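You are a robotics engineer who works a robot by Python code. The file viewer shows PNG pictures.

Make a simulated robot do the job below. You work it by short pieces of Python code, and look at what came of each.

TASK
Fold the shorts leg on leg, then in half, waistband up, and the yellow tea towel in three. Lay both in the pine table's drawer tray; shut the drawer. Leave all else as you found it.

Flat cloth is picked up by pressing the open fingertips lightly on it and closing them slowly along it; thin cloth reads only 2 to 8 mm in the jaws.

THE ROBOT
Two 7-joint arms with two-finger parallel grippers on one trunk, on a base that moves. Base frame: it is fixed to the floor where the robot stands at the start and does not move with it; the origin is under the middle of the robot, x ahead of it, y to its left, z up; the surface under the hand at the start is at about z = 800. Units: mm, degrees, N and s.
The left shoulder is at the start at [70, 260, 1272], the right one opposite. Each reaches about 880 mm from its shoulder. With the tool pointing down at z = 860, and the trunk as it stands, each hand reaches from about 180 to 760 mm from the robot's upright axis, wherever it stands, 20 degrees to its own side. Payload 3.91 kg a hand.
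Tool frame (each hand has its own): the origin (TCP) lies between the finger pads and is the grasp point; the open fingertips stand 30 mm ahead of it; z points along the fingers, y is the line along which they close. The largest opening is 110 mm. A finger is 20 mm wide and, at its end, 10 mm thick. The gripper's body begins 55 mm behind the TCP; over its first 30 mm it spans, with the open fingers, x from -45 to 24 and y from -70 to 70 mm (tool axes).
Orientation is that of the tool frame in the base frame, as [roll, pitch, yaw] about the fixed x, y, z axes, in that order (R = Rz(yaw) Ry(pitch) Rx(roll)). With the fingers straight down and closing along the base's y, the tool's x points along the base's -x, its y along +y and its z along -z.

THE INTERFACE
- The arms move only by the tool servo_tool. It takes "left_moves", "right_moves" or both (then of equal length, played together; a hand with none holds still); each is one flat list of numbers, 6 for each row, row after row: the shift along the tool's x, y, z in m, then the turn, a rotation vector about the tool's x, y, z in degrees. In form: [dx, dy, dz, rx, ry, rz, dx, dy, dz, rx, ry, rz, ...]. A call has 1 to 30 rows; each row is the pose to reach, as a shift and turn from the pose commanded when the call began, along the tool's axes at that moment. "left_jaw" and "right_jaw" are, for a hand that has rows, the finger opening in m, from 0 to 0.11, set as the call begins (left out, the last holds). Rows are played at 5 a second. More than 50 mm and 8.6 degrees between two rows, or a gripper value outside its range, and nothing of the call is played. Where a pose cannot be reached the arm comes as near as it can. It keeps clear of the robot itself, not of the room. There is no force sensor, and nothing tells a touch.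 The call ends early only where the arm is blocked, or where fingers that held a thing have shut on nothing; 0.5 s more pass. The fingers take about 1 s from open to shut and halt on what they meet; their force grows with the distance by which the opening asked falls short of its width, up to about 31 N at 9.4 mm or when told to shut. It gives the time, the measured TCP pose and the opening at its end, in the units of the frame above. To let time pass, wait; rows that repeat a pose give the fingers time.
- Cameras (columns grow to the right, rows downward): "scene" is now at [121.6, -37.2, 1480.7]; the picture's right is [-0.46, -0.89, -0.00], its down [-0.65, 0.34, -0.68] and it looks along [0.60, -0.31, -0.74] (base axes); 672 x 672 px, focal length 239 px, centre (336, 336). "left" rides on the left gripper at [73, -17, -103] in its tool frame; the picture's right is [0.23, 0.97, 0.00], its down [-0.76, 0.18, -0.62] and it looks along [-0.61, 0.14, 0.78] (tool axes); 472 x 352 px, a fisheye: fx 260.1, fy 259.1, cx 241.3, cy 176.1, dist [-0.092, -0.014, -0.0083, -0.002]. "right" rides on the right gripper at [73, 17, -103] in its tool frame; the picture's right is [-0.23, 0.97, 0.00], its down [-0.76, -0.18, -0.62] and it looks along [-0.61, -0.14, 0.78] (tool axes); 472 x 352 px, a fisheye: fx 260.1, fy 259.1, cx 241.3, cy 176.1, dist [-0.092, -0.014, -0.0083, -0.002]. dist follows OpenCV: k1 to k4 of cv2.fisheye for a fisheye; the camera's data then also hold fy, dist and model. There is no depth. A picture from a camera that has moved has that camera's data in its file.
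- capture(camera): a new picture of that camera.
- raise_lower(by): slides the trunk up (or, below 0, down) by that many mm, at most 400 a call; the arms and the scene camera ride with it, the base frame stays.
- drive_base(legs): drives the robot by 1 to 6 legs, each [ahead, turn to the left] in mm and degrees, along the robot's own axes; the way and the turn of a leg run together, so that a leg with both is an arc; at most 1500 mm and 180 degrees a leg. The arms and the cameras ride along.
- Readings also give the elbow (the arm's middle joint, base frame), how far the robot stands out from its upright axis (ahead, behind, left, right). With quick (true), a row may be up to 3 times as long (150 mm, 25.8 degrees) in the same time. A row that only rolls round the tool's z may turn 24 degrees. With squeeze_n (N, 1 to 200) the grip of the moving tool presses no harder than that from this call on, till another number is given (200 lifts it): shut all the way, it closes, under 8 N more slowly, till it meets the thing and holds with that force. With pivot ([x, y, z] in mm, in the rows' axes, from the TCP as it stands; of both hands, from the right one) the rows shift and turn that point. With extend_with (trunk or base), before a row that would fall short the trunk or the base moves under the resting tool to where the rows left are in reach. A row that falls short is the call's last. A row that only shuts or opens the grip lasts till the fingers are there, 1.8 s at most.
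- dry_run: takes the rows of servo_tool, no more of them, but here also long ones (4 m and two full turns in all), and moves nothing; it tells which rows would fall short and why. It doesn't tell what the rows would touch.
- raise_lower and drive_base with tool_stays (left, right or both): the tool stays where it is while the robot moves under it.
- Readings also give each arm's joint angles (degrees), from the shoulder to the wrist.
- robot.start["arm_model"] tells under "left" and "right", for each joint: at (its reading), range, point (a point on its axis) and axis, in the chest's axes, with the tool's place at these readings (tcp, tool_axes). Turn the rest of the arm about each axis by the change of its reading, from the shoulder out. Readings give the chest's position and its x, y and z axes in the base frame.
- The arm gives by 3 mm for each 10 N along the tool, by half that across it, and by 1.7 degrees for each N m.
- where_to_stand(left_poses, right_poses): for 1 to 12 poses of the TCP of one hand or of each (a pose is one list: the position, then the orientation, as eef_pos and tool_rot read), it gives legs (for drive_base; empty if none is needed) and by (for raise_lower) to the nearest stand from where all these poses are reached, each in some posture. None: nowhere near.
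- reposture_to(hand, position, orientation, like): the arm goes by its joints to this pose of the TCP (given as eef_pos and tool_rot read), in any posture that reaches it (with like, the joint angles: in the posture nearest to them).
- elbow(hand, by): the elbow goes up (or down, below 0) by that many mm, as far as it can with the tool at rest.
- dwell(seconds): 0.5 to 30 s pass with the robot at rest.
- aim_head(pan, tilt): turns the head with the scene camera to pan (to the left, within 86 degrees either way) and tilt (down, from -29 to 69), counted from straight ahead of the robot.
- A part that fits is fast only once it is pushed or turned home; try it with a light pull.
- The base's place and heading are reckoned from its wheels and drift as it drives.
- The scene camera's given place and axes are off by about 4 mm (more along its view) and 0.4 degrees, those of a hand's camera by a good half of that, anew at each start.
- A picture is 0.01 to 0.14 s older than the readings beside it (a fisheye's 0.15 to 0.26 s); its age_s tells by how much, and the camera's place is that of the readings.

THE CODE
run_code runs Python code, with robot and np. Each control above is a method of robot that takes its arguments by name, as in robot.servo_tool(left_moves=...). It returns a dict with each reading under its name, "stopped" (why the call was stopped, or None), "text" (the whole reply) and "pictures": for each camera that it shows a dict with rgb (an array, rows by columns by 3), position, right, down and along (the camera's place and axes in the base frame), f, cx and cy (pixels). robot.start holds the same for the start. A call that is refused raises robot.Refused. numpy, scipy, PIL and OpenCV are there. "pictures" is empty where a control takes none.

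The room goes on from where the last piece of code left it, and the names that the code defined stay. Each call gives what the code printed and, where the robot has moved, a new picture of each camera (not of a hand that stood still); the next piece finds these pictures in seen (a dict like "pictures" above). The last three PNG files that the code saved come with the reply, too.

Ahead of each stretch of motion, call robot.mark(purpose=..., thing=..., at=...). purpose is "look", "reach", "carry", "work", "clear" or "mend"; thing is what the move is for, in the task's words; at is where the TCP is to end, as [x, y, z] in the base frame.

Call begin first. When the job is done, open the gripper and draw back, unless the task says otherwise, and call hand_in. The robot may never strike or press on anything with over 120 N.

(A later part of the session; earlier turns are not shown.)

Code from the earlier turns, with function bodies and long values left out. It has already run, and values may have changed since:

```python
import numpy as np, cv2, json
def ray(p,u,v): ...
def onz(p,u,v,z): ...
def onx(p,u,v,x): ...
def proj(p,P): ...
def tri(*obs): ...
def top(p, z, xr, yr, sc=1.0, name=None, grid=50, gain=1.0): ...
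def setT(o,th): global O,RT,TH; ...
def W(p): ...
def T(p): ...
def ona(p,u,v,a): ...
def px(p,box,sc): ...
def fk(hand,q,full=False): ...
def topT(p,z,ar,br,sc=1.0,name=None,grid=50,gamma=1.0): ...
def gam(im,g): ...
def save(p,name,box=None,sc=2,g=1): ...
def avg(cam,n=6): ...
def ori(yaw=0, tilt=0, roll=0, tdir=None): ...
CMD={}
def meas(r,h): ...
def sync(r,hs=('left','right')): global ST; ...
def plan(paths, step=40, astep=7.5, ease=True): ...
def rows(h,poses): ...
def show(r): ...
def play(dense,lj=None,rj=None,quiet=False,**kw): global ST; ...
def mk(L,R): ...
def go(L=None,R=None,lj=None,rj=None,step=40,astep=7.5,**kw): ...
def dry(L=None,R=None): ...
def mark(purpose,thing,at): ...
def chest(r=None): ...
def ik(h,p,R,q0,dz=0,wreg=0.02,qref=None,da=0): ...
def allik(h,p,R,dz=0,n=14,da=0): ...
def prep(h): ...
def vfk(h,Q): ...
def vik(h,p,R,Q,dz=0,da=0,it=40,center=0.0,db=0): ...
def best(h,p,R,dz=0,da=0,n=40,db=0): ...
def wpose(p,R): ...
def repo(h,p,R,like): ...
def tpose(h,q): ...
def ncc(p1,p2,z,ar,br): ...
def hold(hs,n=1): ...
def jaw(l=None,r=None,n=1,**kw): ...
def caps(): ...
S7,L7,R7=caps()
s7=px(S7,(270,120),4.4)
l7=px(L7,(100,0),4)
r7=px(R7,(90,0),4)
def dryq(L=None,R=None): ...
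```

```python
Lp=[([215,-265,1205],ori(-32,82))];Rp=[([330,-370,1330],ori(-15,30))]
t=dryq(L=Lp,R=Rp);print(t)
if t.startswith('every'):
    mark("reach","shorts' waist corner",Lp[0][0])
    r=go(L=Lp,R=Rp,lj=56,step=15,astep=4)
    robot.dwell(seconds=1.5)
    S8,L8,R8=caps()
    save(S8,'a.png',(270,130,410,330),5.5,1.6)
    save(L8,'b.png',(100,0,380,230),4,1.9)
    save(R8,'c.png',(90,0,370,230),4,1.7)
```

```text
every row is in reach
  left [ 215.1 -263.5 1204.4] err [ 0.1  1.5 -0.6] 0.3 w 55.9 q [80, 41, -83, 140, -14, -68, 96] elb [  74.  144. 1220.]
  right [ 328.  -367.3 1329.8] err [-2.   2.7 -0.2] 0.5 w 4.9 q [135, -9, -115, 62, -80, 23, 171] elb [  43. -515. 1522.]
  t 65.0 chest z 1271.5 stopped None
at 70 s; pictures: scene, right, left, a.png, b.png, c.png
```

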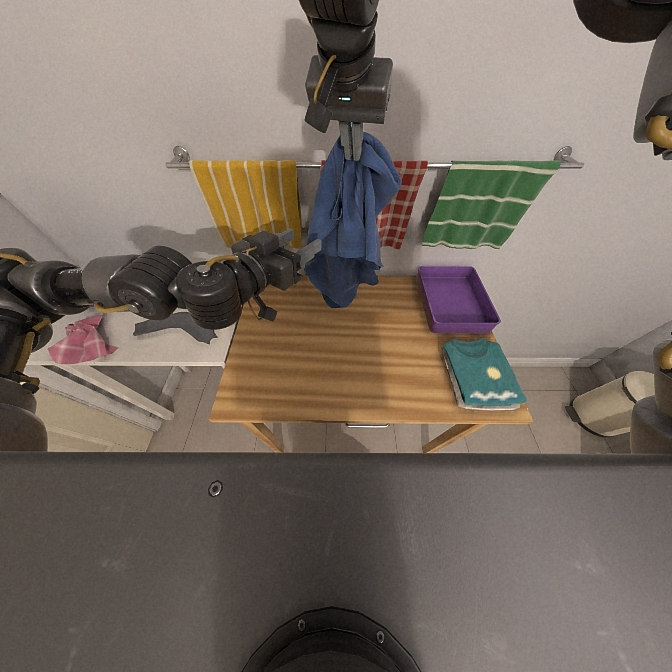

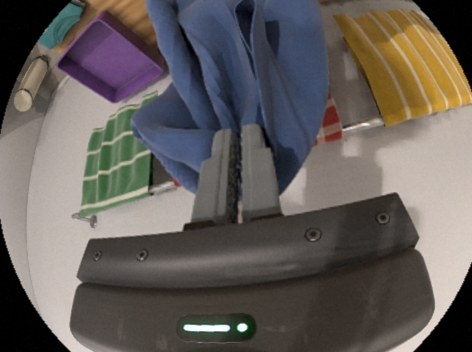

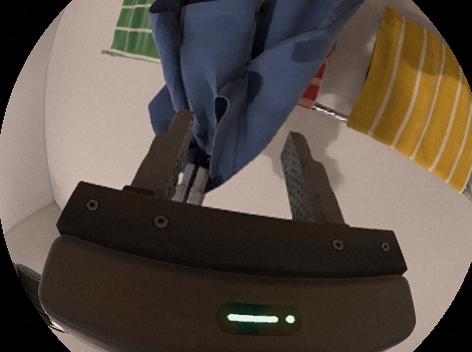

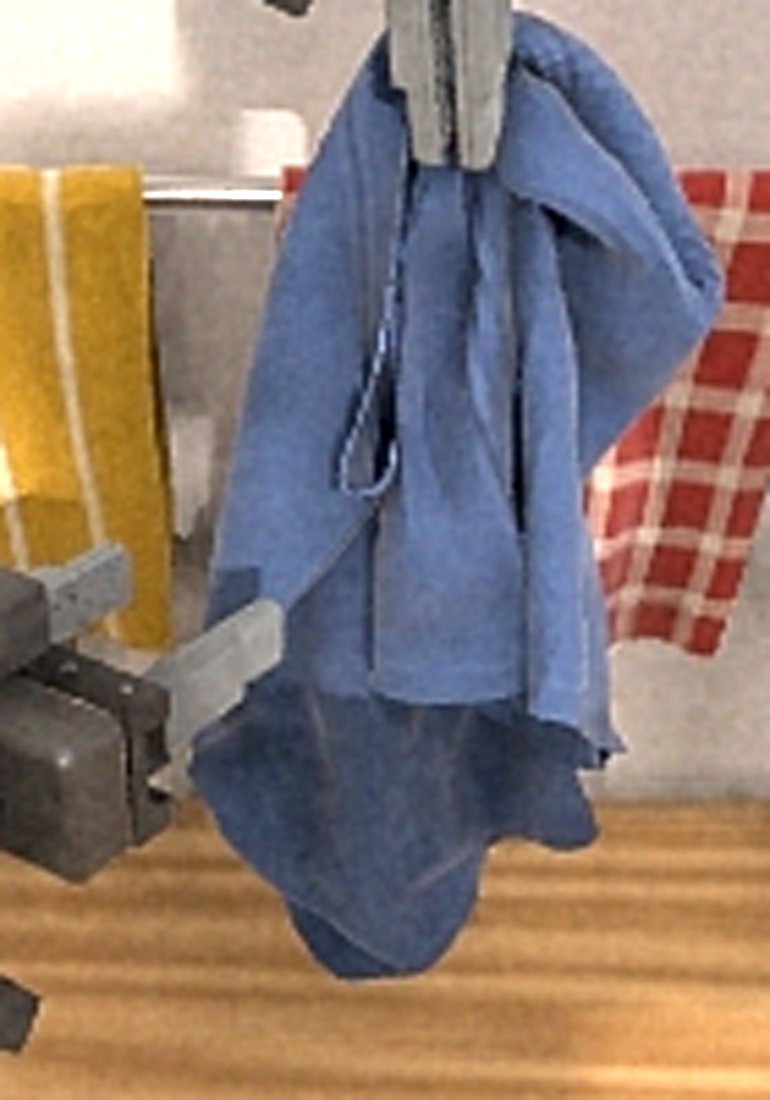

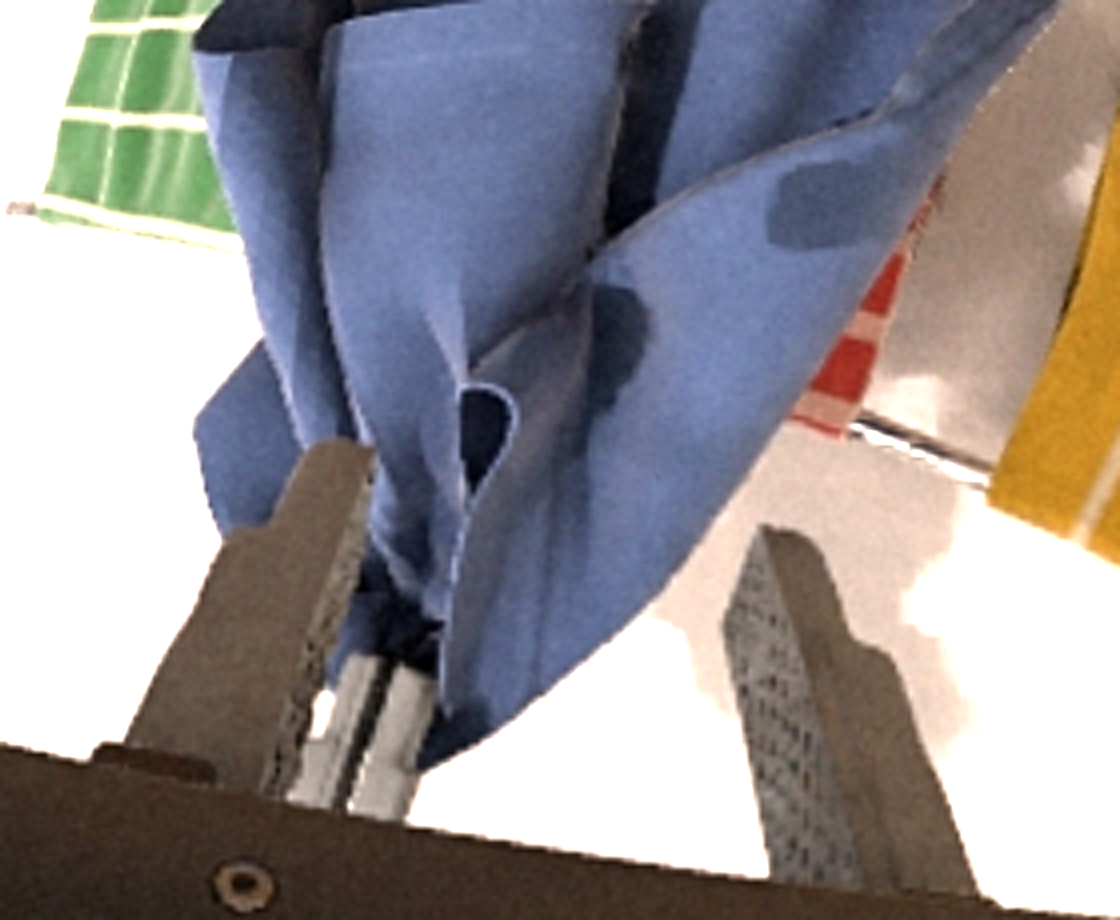

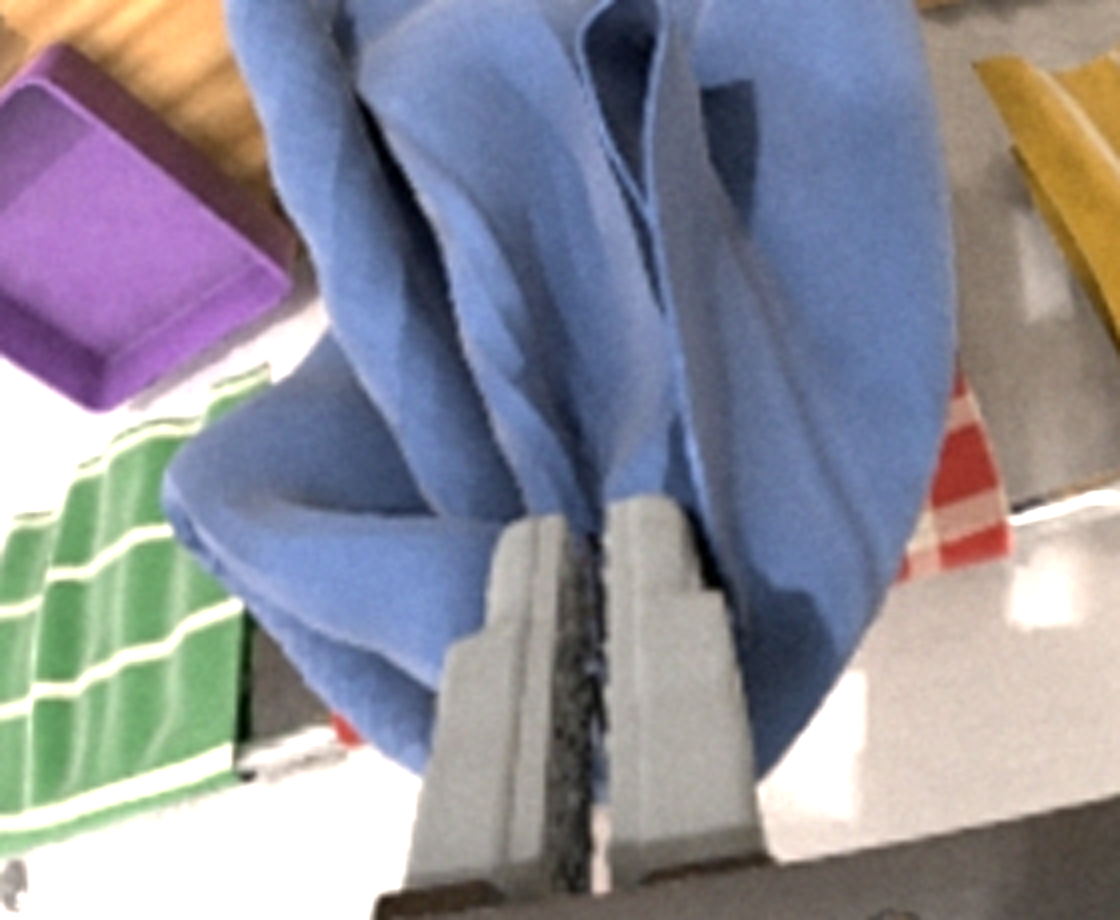

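```python
s8=px(S8,(270,130),5.5);l8=px(L8,(100,0),4);r8=px(R8,(90,0),4)
for n,o in [('corner',(s8(365,494),l8(487,385),r8(628,-8))),('loop top',(s8(388,335),l8(465,520),r8(648,215))),('side',(s8(340,470),l8(517,420),r8(662,30))),('hem',(s8(375,693),l8(630,0))),('hem r',(s8(605,765),l8(195,45)))]:
    X,e=tri(*o);print(n,T(X).round(),e)
for q in [(590,260),(550,500),(550,600)]:
    o,d=ray(*l8(*q));print(q,[(T(o+d*t).round().tolist(),((proj(S8,o+d*t)-[270,130])*5.5).round().tolist(),((proj(R8,o+d*t)-[90,0])*4).round().tolist()) for t in (240,260,280,300)])
```

```text
corner [ 313. -340. 1201.] [1.4, 1.7, 2.2]
loop top [ 336. -352. 1246.] [2.8, 2.2, 1.6]
side [ 320. -335. 1208.] [4.6, 1.8, 3.7]
hem [ 335. -344. 1095.] [1.1, 1.1]
hem r [ 271. -436. 1116.] [10.3, 10.3]
(590, 260) [([324.0, -330.0, 1167.0], [337.0, 554.0], [662.0, -51.0]), ([342.0, -339.0, 1169.0], [359.0, 526.0], [658.0, 14.0]), ([359.0, -348.0, 1170.0], [381.0, 499.0], [654.0, 78.0]), ([377.0, -358.0, 1172.0], [402.0, 473.0], [651.0, 141.0])]
(550, 500) [([316.0, -320.0, 1223.0], [308.0, 424.0], [743.0, 5.0]), ([332.0, -329.0, 1230.0], [331.0, 383.0], [742.0, 98.0]), ([349.0, -337.0, 1236.0], [354.0, 343.0], [740.0, 192.0]), ([366.0, -346.0, 1243.0], [376.0, 304.0], [737.0, 282.0])]
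(550, 600) [([311.0, -312.0, 1245.0], [282.0, 371.0], [812.0, 21.0]), ([327.0, -319.0, 1253.0], [304.0, 324.0], [815.0, 129.0]), ([344.0, -327.0, 1261.0], [326.0, 278.0], [814.0, 238.0]), ([360.0, -335.0, 1269.0], [347.0, 232.0], [812.0, 343.0])]
at 70 s; pictures: none, as the robot has not moved
```

```python
Lp=[([272,-318,1207],ori(-28,88)),([321,-339,1209],None)]
t=dryq(L=Lp);print(t)
if t.startswith('every'):
    mark("reach","shorts' waist corner",Lp[1][0])
    r=go(L=Lp,lj=40,step=[25,15],astep=4)
    S9,L9,R9=caps()
    save(S9,'a.png',(290,150,400,280),7,1.6)
    save(L9,'b.png',(140,40,340,220),5,2.2)
    save(R9,'c.png',(150,0,350,160),5,1.7)
```

```text
every row is in reach
  left [ 321.2 -337.8 1208.9] err [ 0.2  1.2 -0.1] 0.3 w 39.9 q [57, 20, -62, 116, 7, -59, 50] elb [  86.   26. 1087.]
  right [ 328.  -367.6 1330. ] err [-2.   2.4  0. ] 0.6 w 4.9 q [134, -8, -115, 63, -80, 23, 171] elb [  44. -516. 1523.]
  t 72.0 chest z 1272.4 stopped None
at 74 s; pictures: scene, left, a.png, b.png, c.png
```

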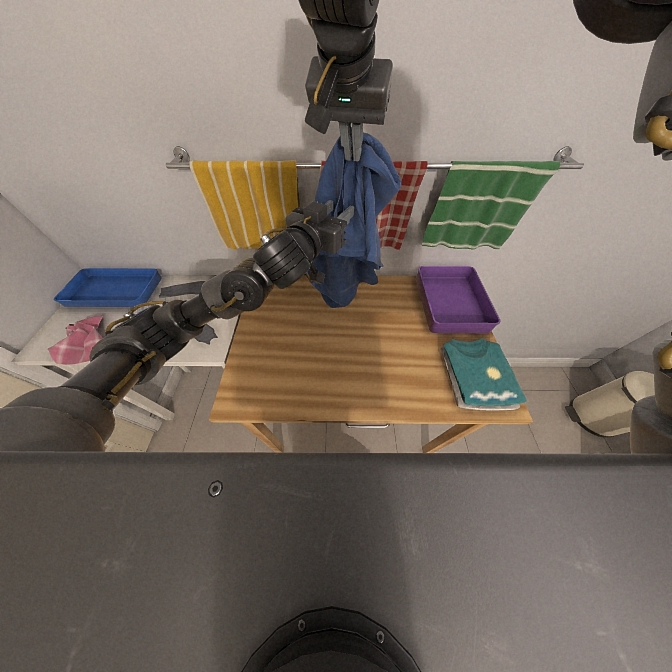

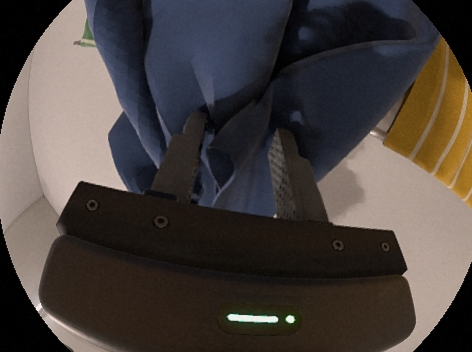

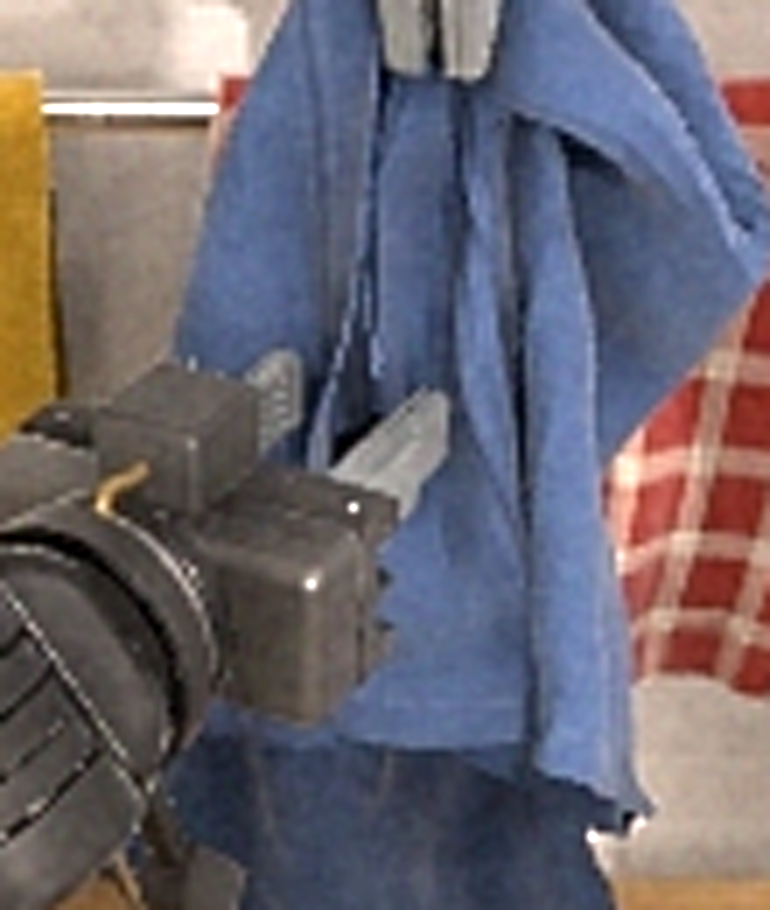

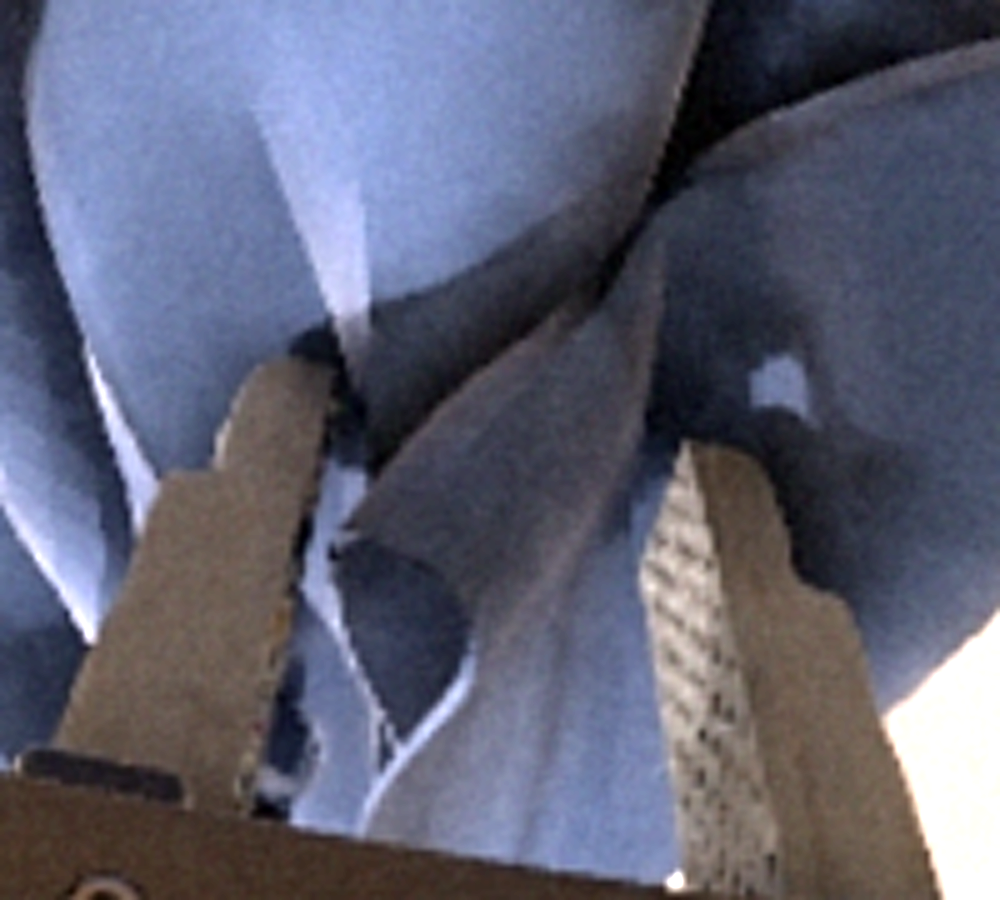

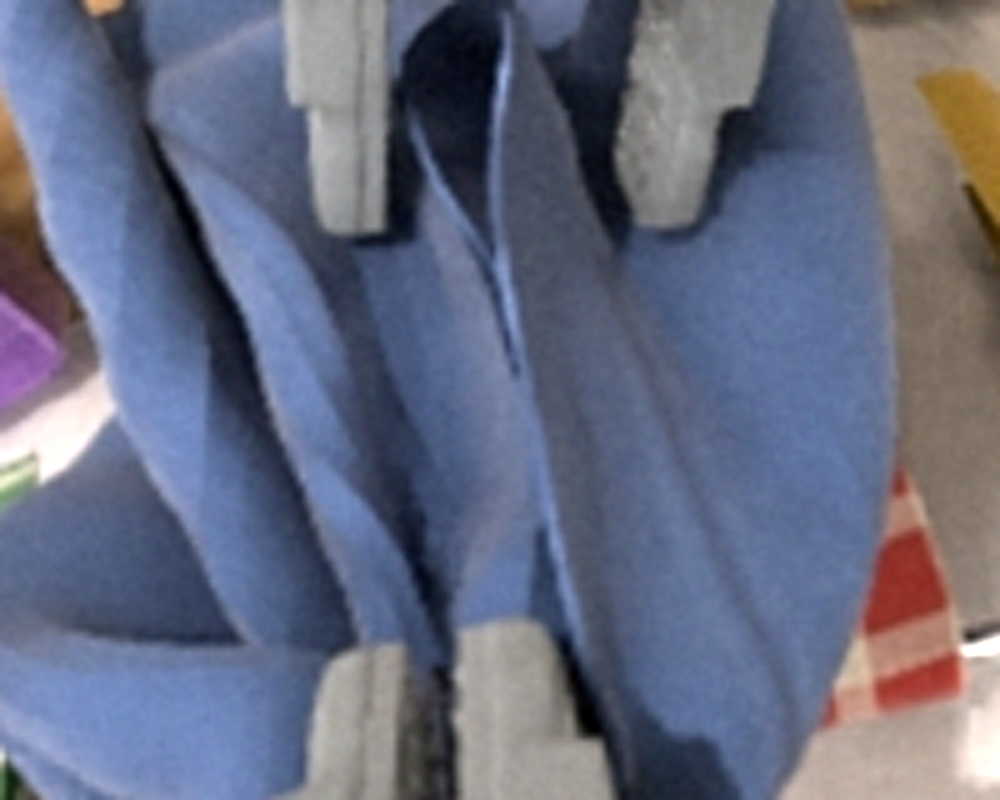

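```python
p,R_=CMD['left']
r=go(L=[(p+R_[:,2]*5,None)])
r=jaw(l=0)
Lp=[([310,-320,1235],ori(-35,80)),([270,-280,1330],ori(-55,62)),([220,-250,1400],ori(-75,45))]
Rp=[([300,-410,1390],ori(5,32)),([240,-520,1350],ori(40,45)),([190,-540,1230],ori(75,60))]
print(dryq(L=Lp,R=Rp))
```

```text
left [ 326.2 -340.7 1207.9] err [ 0.8  0.6 -0.9] 0.3 w 39.9 q [57, 20, -62, 115, 7, -58, 50] elb [  87.   23. 1087.]
  right [ 328.2 -368.  1329.8] err [-1.8  2.  -0.2] 0.6 w 4.9 q [134, -8, -115, 63, -80, 23, 171] elb [  44. -516. 1523.]
  t 74.6 chest z 1272.4 stopped None
  left [ 326.4 -340.2 1208. ] err [ 1.   1.2 -0.8] 0.2 w 5.3 q [57, 20, -62, 115, 7, -58, 50] elb [  87.   23. 1087.]
  right [ 328.  -367.8 1329.8] err [-2.   2.2 -0.2] 0.5 w 4.9 q [134, -8, -115, 63, -80, 23, 171] elb [  44. -516. 1523.]
  t 80.2 chest z 1272.4 stopped None
every row is in reach
at 80 s; pictures: scene, left
```

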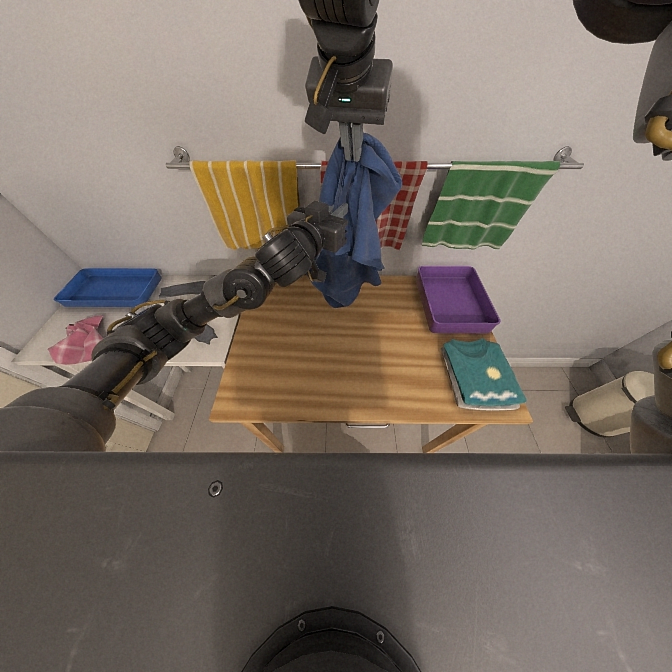

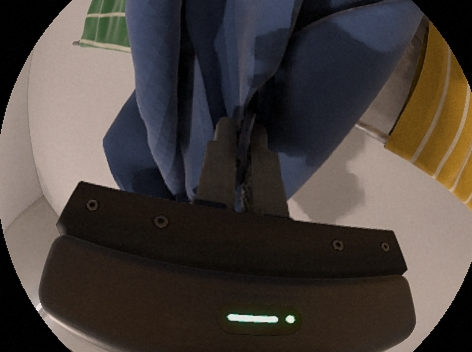

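```python
S9,L9,R9=caps()
save(S9,'a.png',(290,150,400,280),7,1.6)
save(L9,'b.png',(140,0,340,220),4.5,2.6)
save(R9,'c.png',(150,0,350,160),5,1.7)
```

```text
at 80 s; pictures: a.png, b.png, c.png
```

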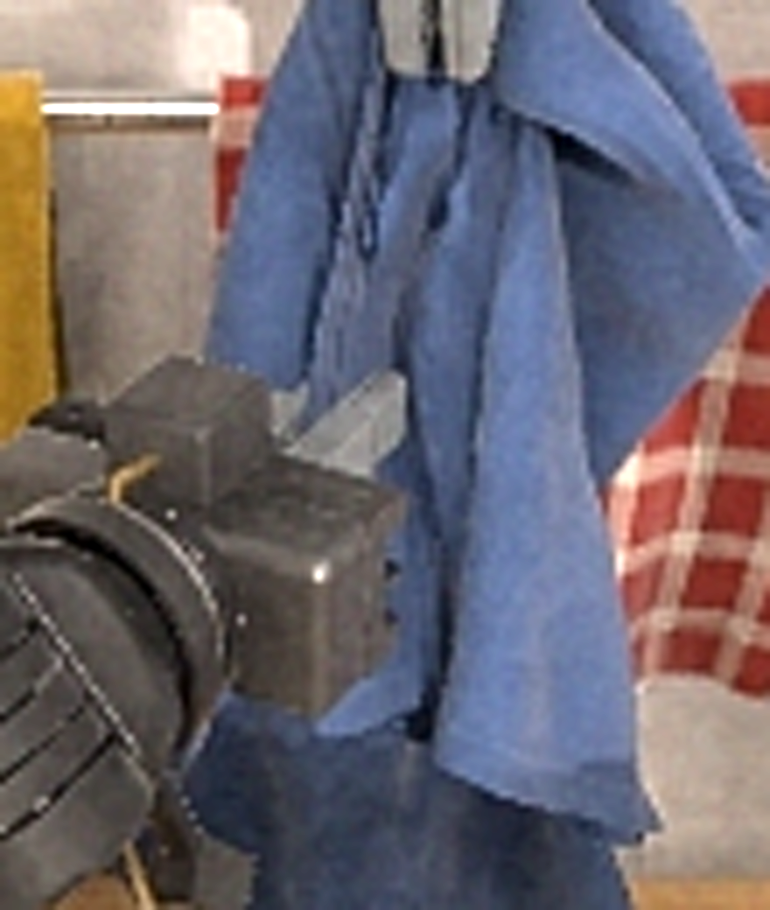

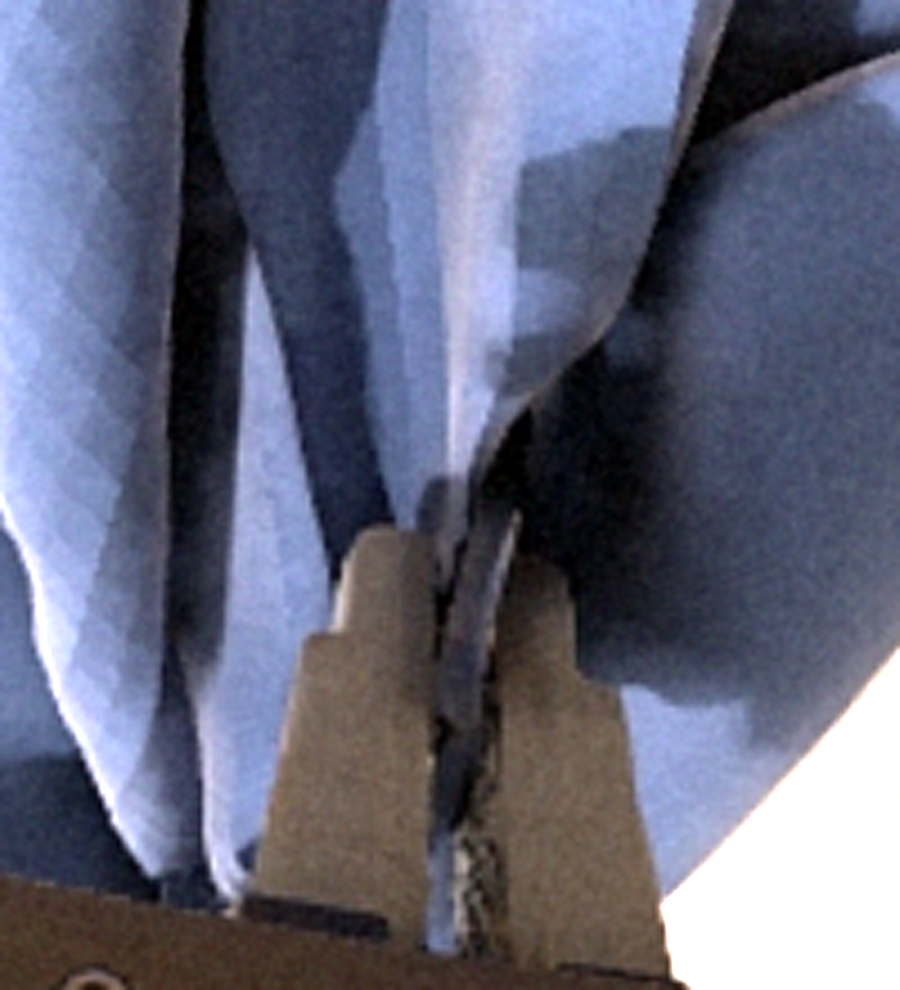

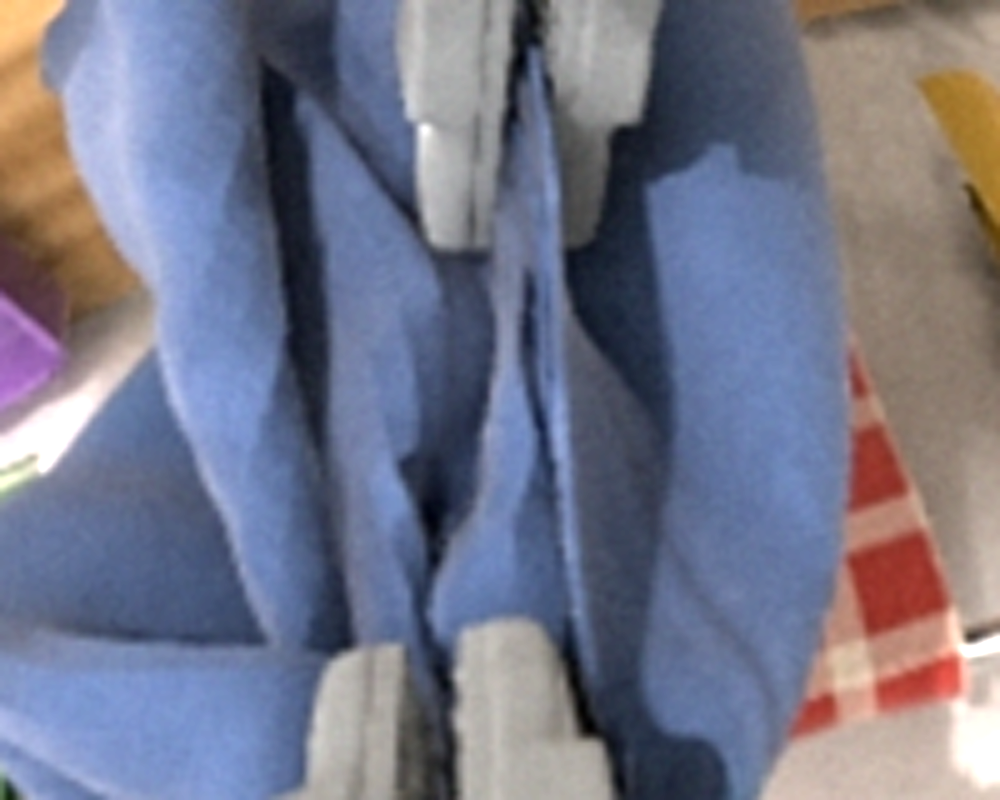

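```python
p,R_=CMD['left']
mark("mend","shorts' waist corner",p-R_[:,2]*13)
r=go(L=[(p-R_[:,2]*13+np.array([1,2,0]),None)],lj=22,step=4)
S9,L9,R9=caps()
save(L9,'b.png',(140,0,340,220),4.5,2.6)
save(R9,'c.png',(150,0,350,160),5,1.7)
```

```text
left [ 315.3 -332.8 1209.1] err [ 0.3  0.4 -0.2] 0.2 w 21.7 q [56, 21, -62, 118, 7, -60, 50] elb [  83.   31. 1084.]
  right [ 328.  -367.7 1330. ] err [-2.   2.3  0. ] 0.6 w 4.9 q [134, -8, -115, 63, -80, 23, 171] elb [  44. -516. 1523.]
  t 81.9 chest z 1272.4 stopped None
at 83 s; pictures: scene, left, b.png, c.png
```

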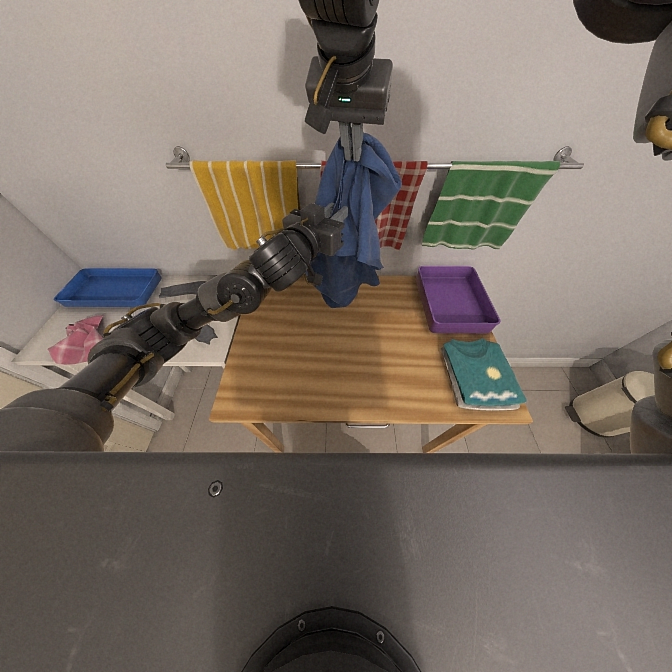

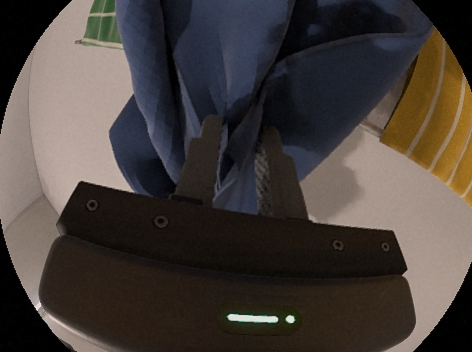

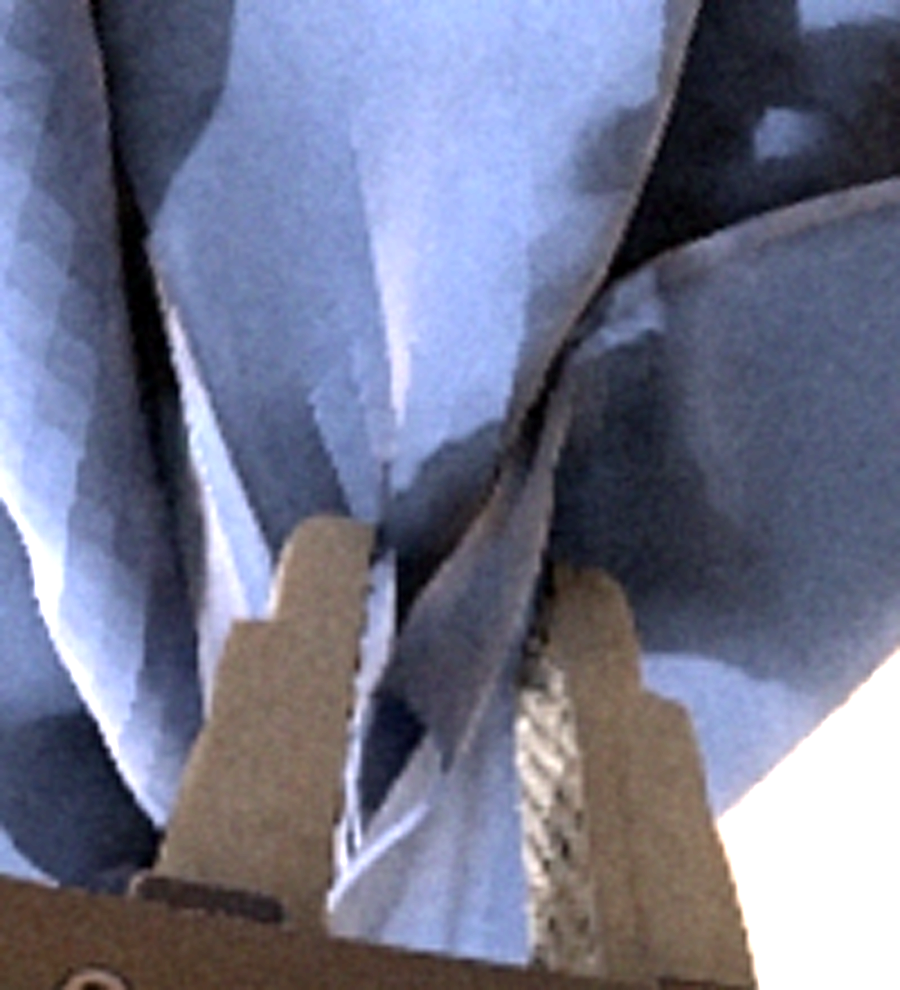

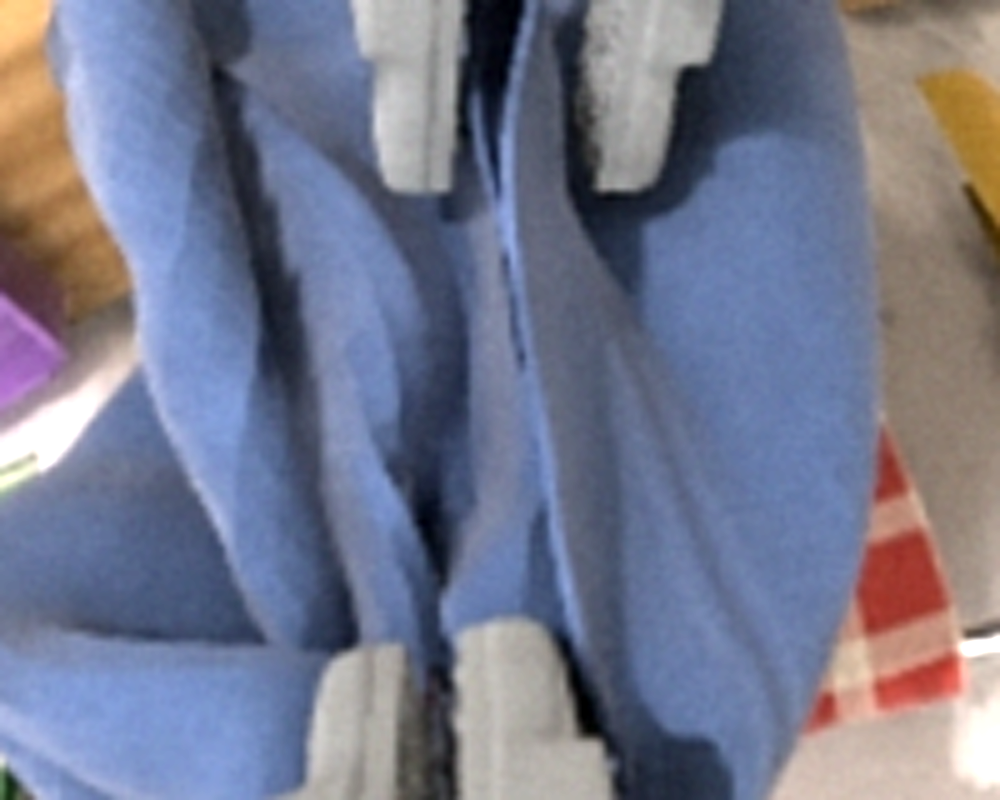

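```python
mark("reach","shorts' waist corner",CMD['left'][0])
r=jaw(l=0)
S9,L9,R9=caps()
save(L9,'b.png',(140,0,340,220),4.5,2.6)
save(R9,'c.png',(150,0,350,160),5,1.7)
```

```text
left [ 314.7 -332.8 1209.3] err [-0.2  0.4  0. ] 0.3 w 4.2 q [56, 21, -61, 118, 7, -60, 50] elb [  82.   31. 1084.]
  right [ 328.  -367.9 1329.9] err [-2.   2.1 -0.1] 0.6 w 4.9 q [134, -8, -115, 63, -80, 23, 171] elb [  44. -516. 1523.]
  t 84.2 chest z 1272.4 stopped None
at 85 s; pictures: scene, left, b.png, c.png
```

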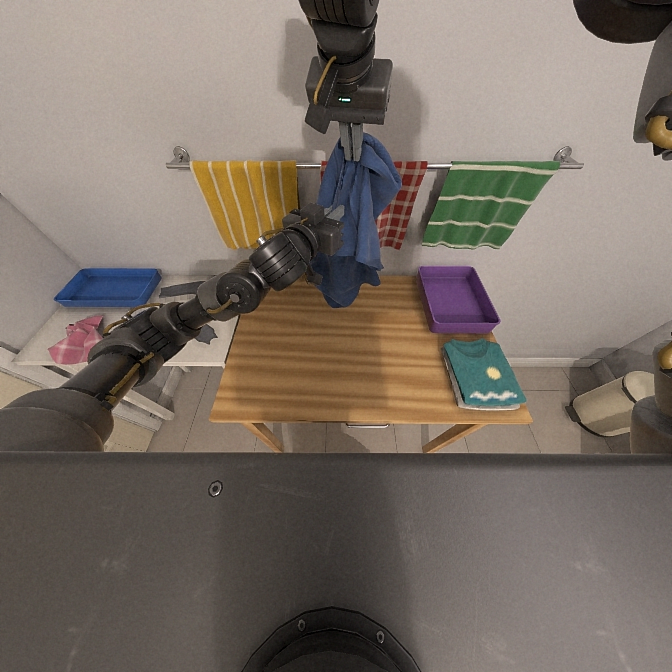

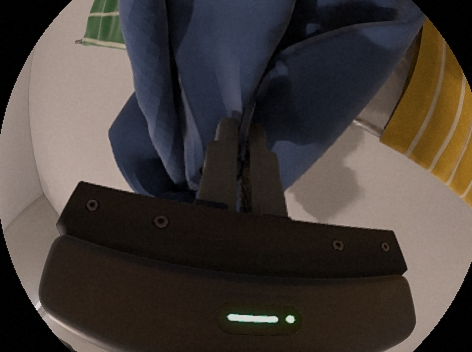

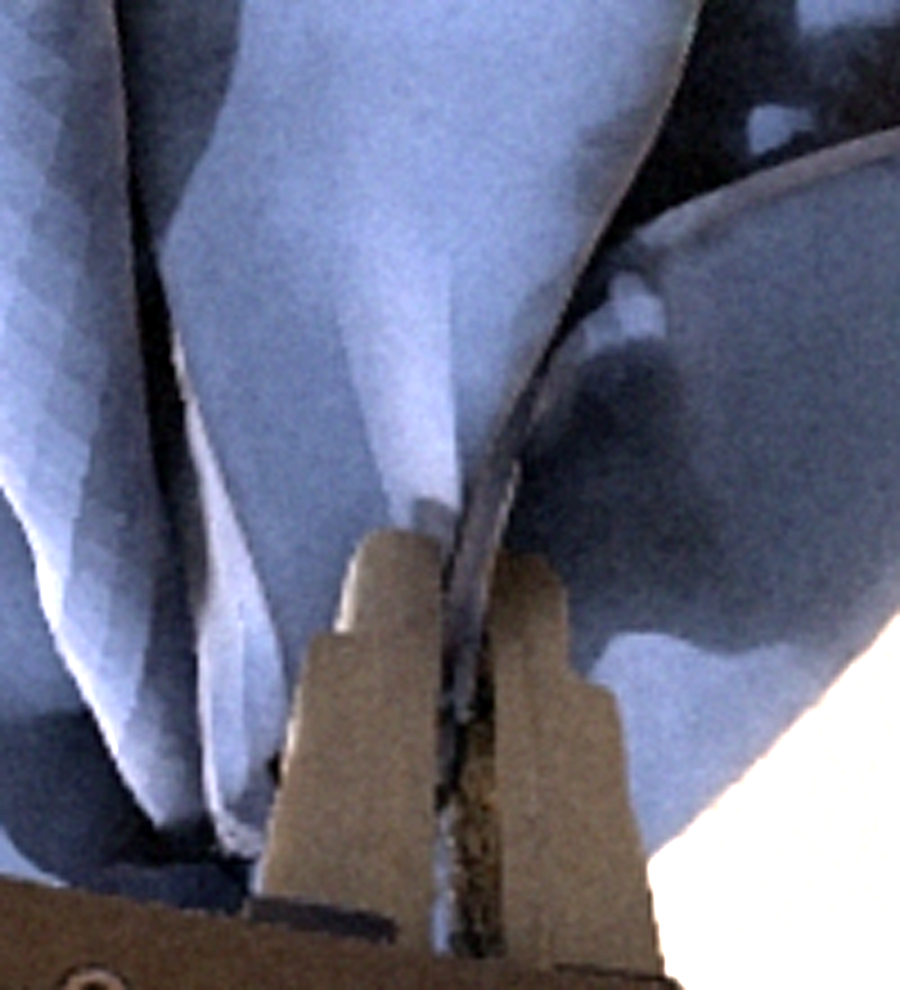

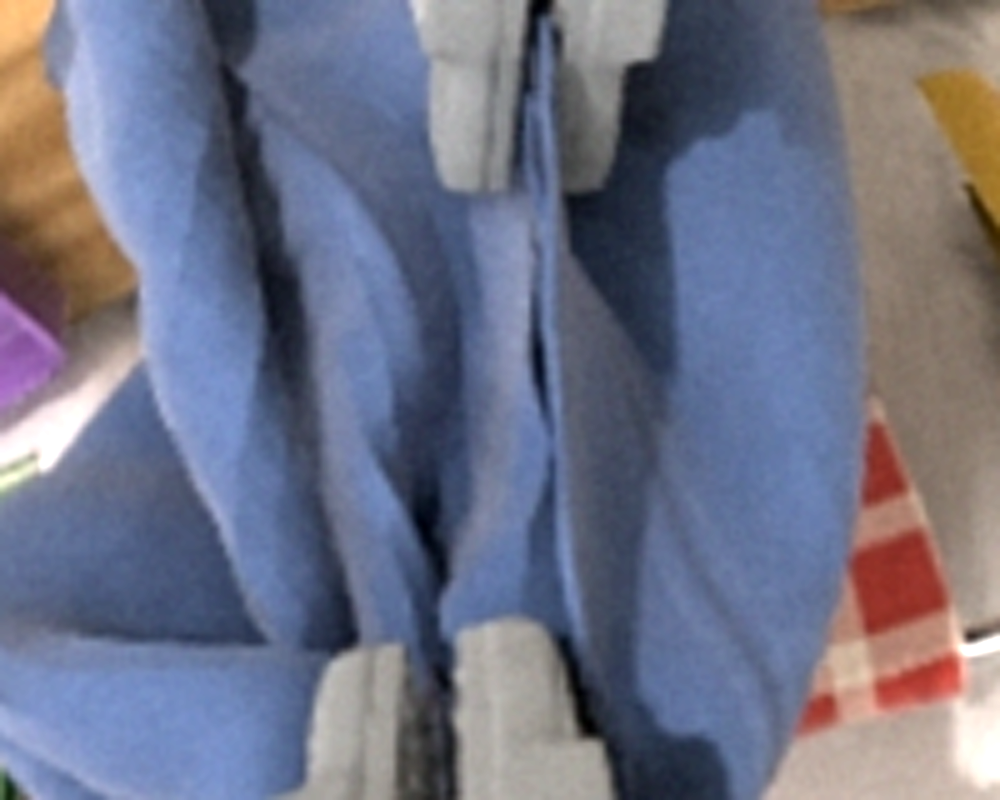

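```python
Lp=[([305,-320,1235],ori(-35,80)),([270,-280,1330],ori(-55,62)),([220,-250,1400],ori(-75,45))]
Rp=[([300,-420,1385],ori(5,32)),([240,-520,1350],ori(40,45)),([190,-540,1230],ori(75,60))]
mark("work","shorts",Lp[-1][0])
jaw(r=60,quiet=True)
r=go(L=Lp,R=Rp,step=22,astep=5)
robot.dwell(seconds=1.5)
S10,L10,R10=caps()
save(S10,'a.png',(240,100,420,390),4,1.6)
save(L10,'b.png',(100,0,380,230),4,1.9)
save(R10,'c.png',(90,0,370,230),4,1.7)
```

```text
left [ 219.7 -250.  1400.2] err [-0.3 -0.   0.2] 0.2 w 4.2 q [119, 32, -70, 94, -74, 30, 98] elb [  61.   97. 1445.]
  right [ 189.2 -538.6 1230.5] err [-0.8  1.4  0.5] 0.5 w 59.7 q [117, 64, -107, 122, -27, 23, 93] elb [ -54. -925. 1352.]
  t 91.5 chest z 1271.7 stopped None
at 96 s; pictures: scene, right, left, a.png, b.png, c.png
```

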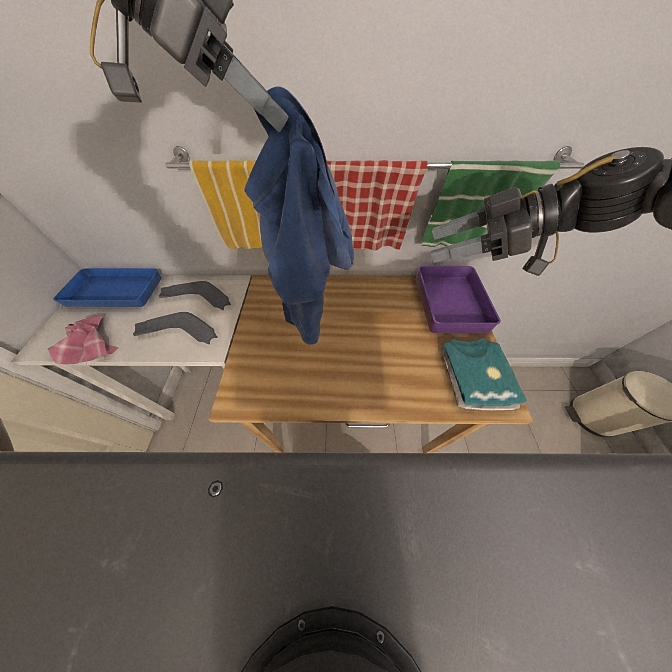

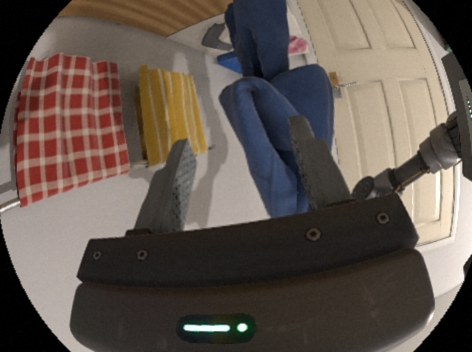

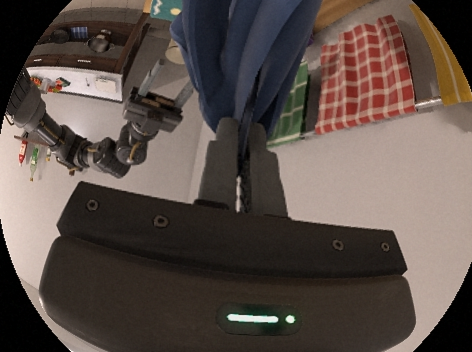

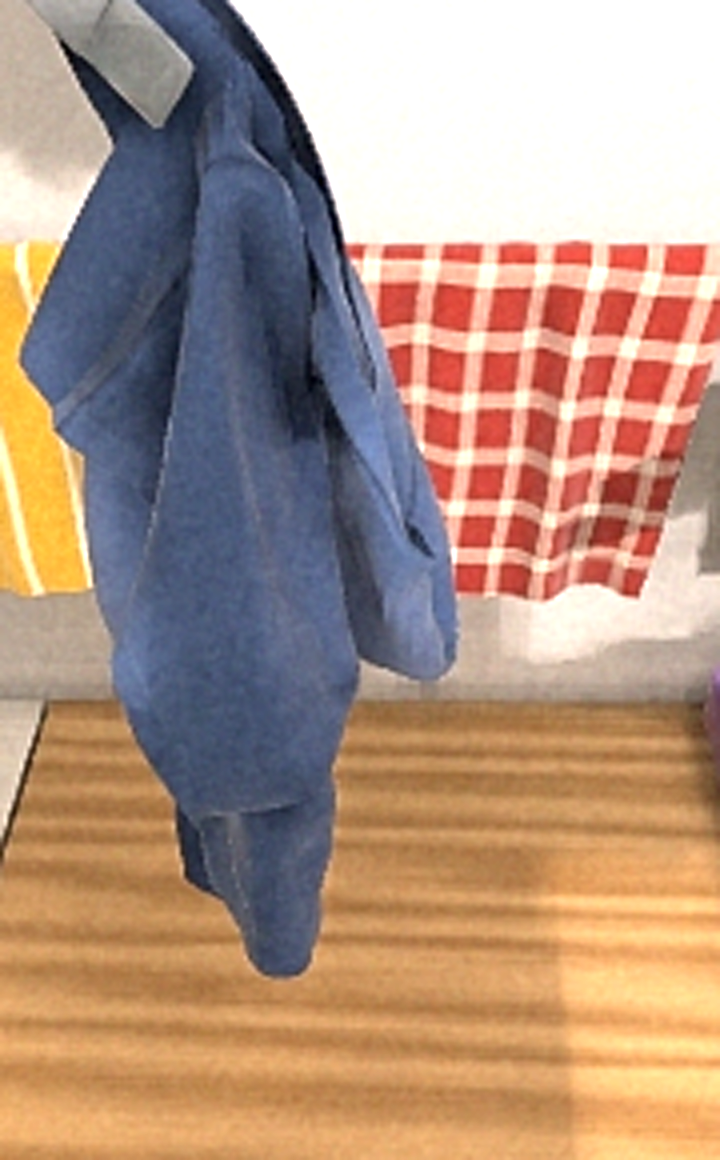

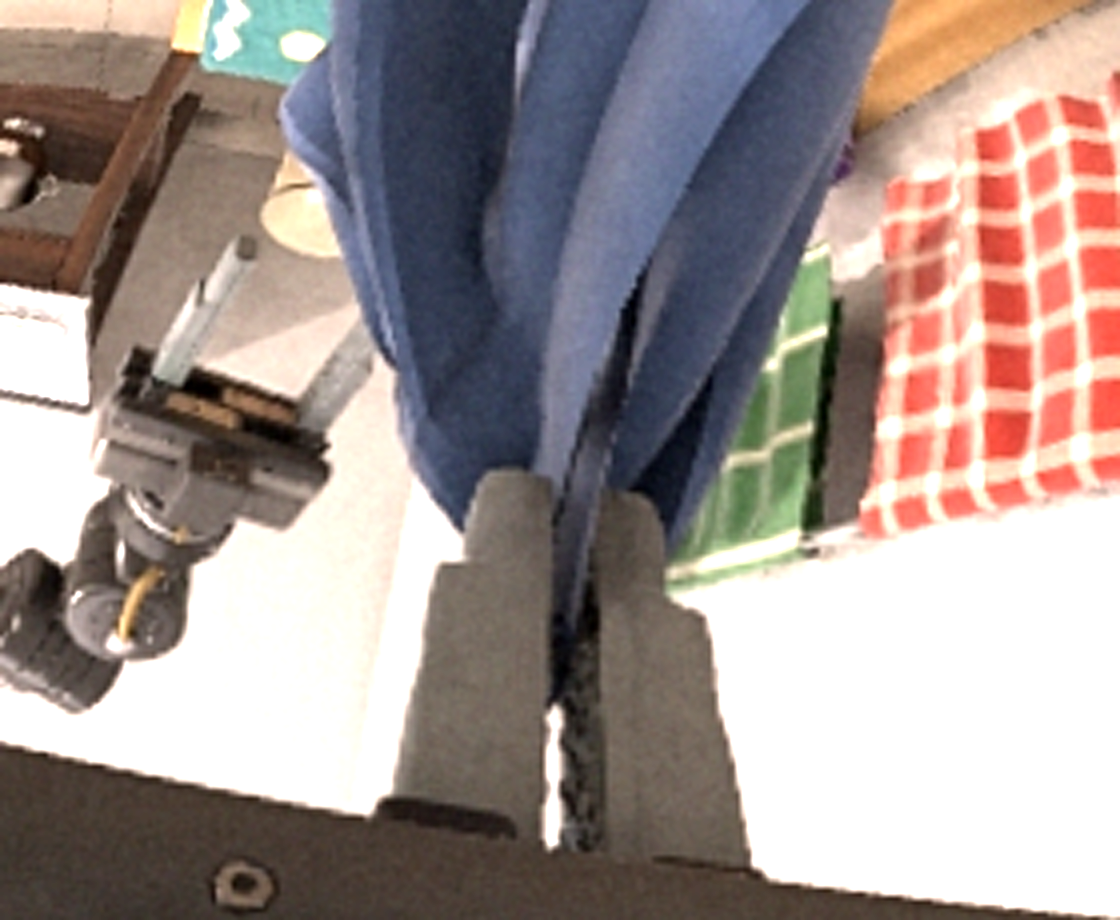

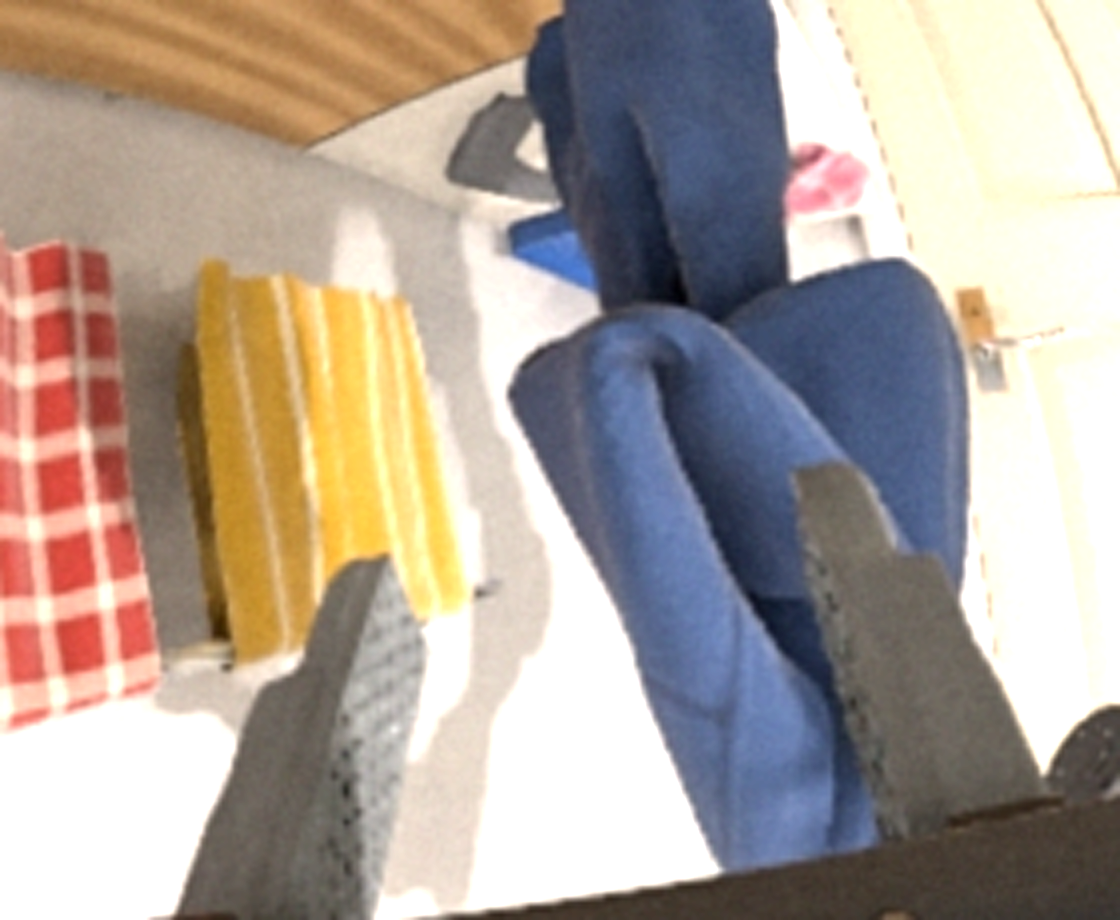

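```python
p,R_=CMD['left']
mark("work","shorts",p)
seq=[(0,0,60),(0,0,-60),(0,0,70),(0,0,-60),(0,0,70),(0,0,-60),(0,0,50),(0,0,0),(0,0,0)]
dense={'left':[(p+np.array(d,float),R_) for d in seq]}
print(dryq(L=dense['left']))
r=play(dense,quick=True)
robot.dwell(seconds=1.5)
S10,L10,R10=caps()
save(S10,'a.png',(240,80,420,390),4,1.6)
save(R10,'c.png',(90,0,370,230),4,1.7)
```

```text
every row is in reach
  left [ 222.3 -247.1 1398. ] err [ 2.3  2.9 -2. ] 0.2 w 4.2 q [124, 34, -81, 95, -64, 34, 101] elb [  42.  107. 1463.]
  right [ 189.4 -539.1 1230.3] err [-0.6  0.9  0.3] 0.4 w 59.7 q [117, 64, -107, 122, -28, 23, 93] elb [ -54. -925. 1353.]
  t 99.6 chest z 1271.9 stopped None
at 104 s; pictures: scene, left, a.png, c.png
```

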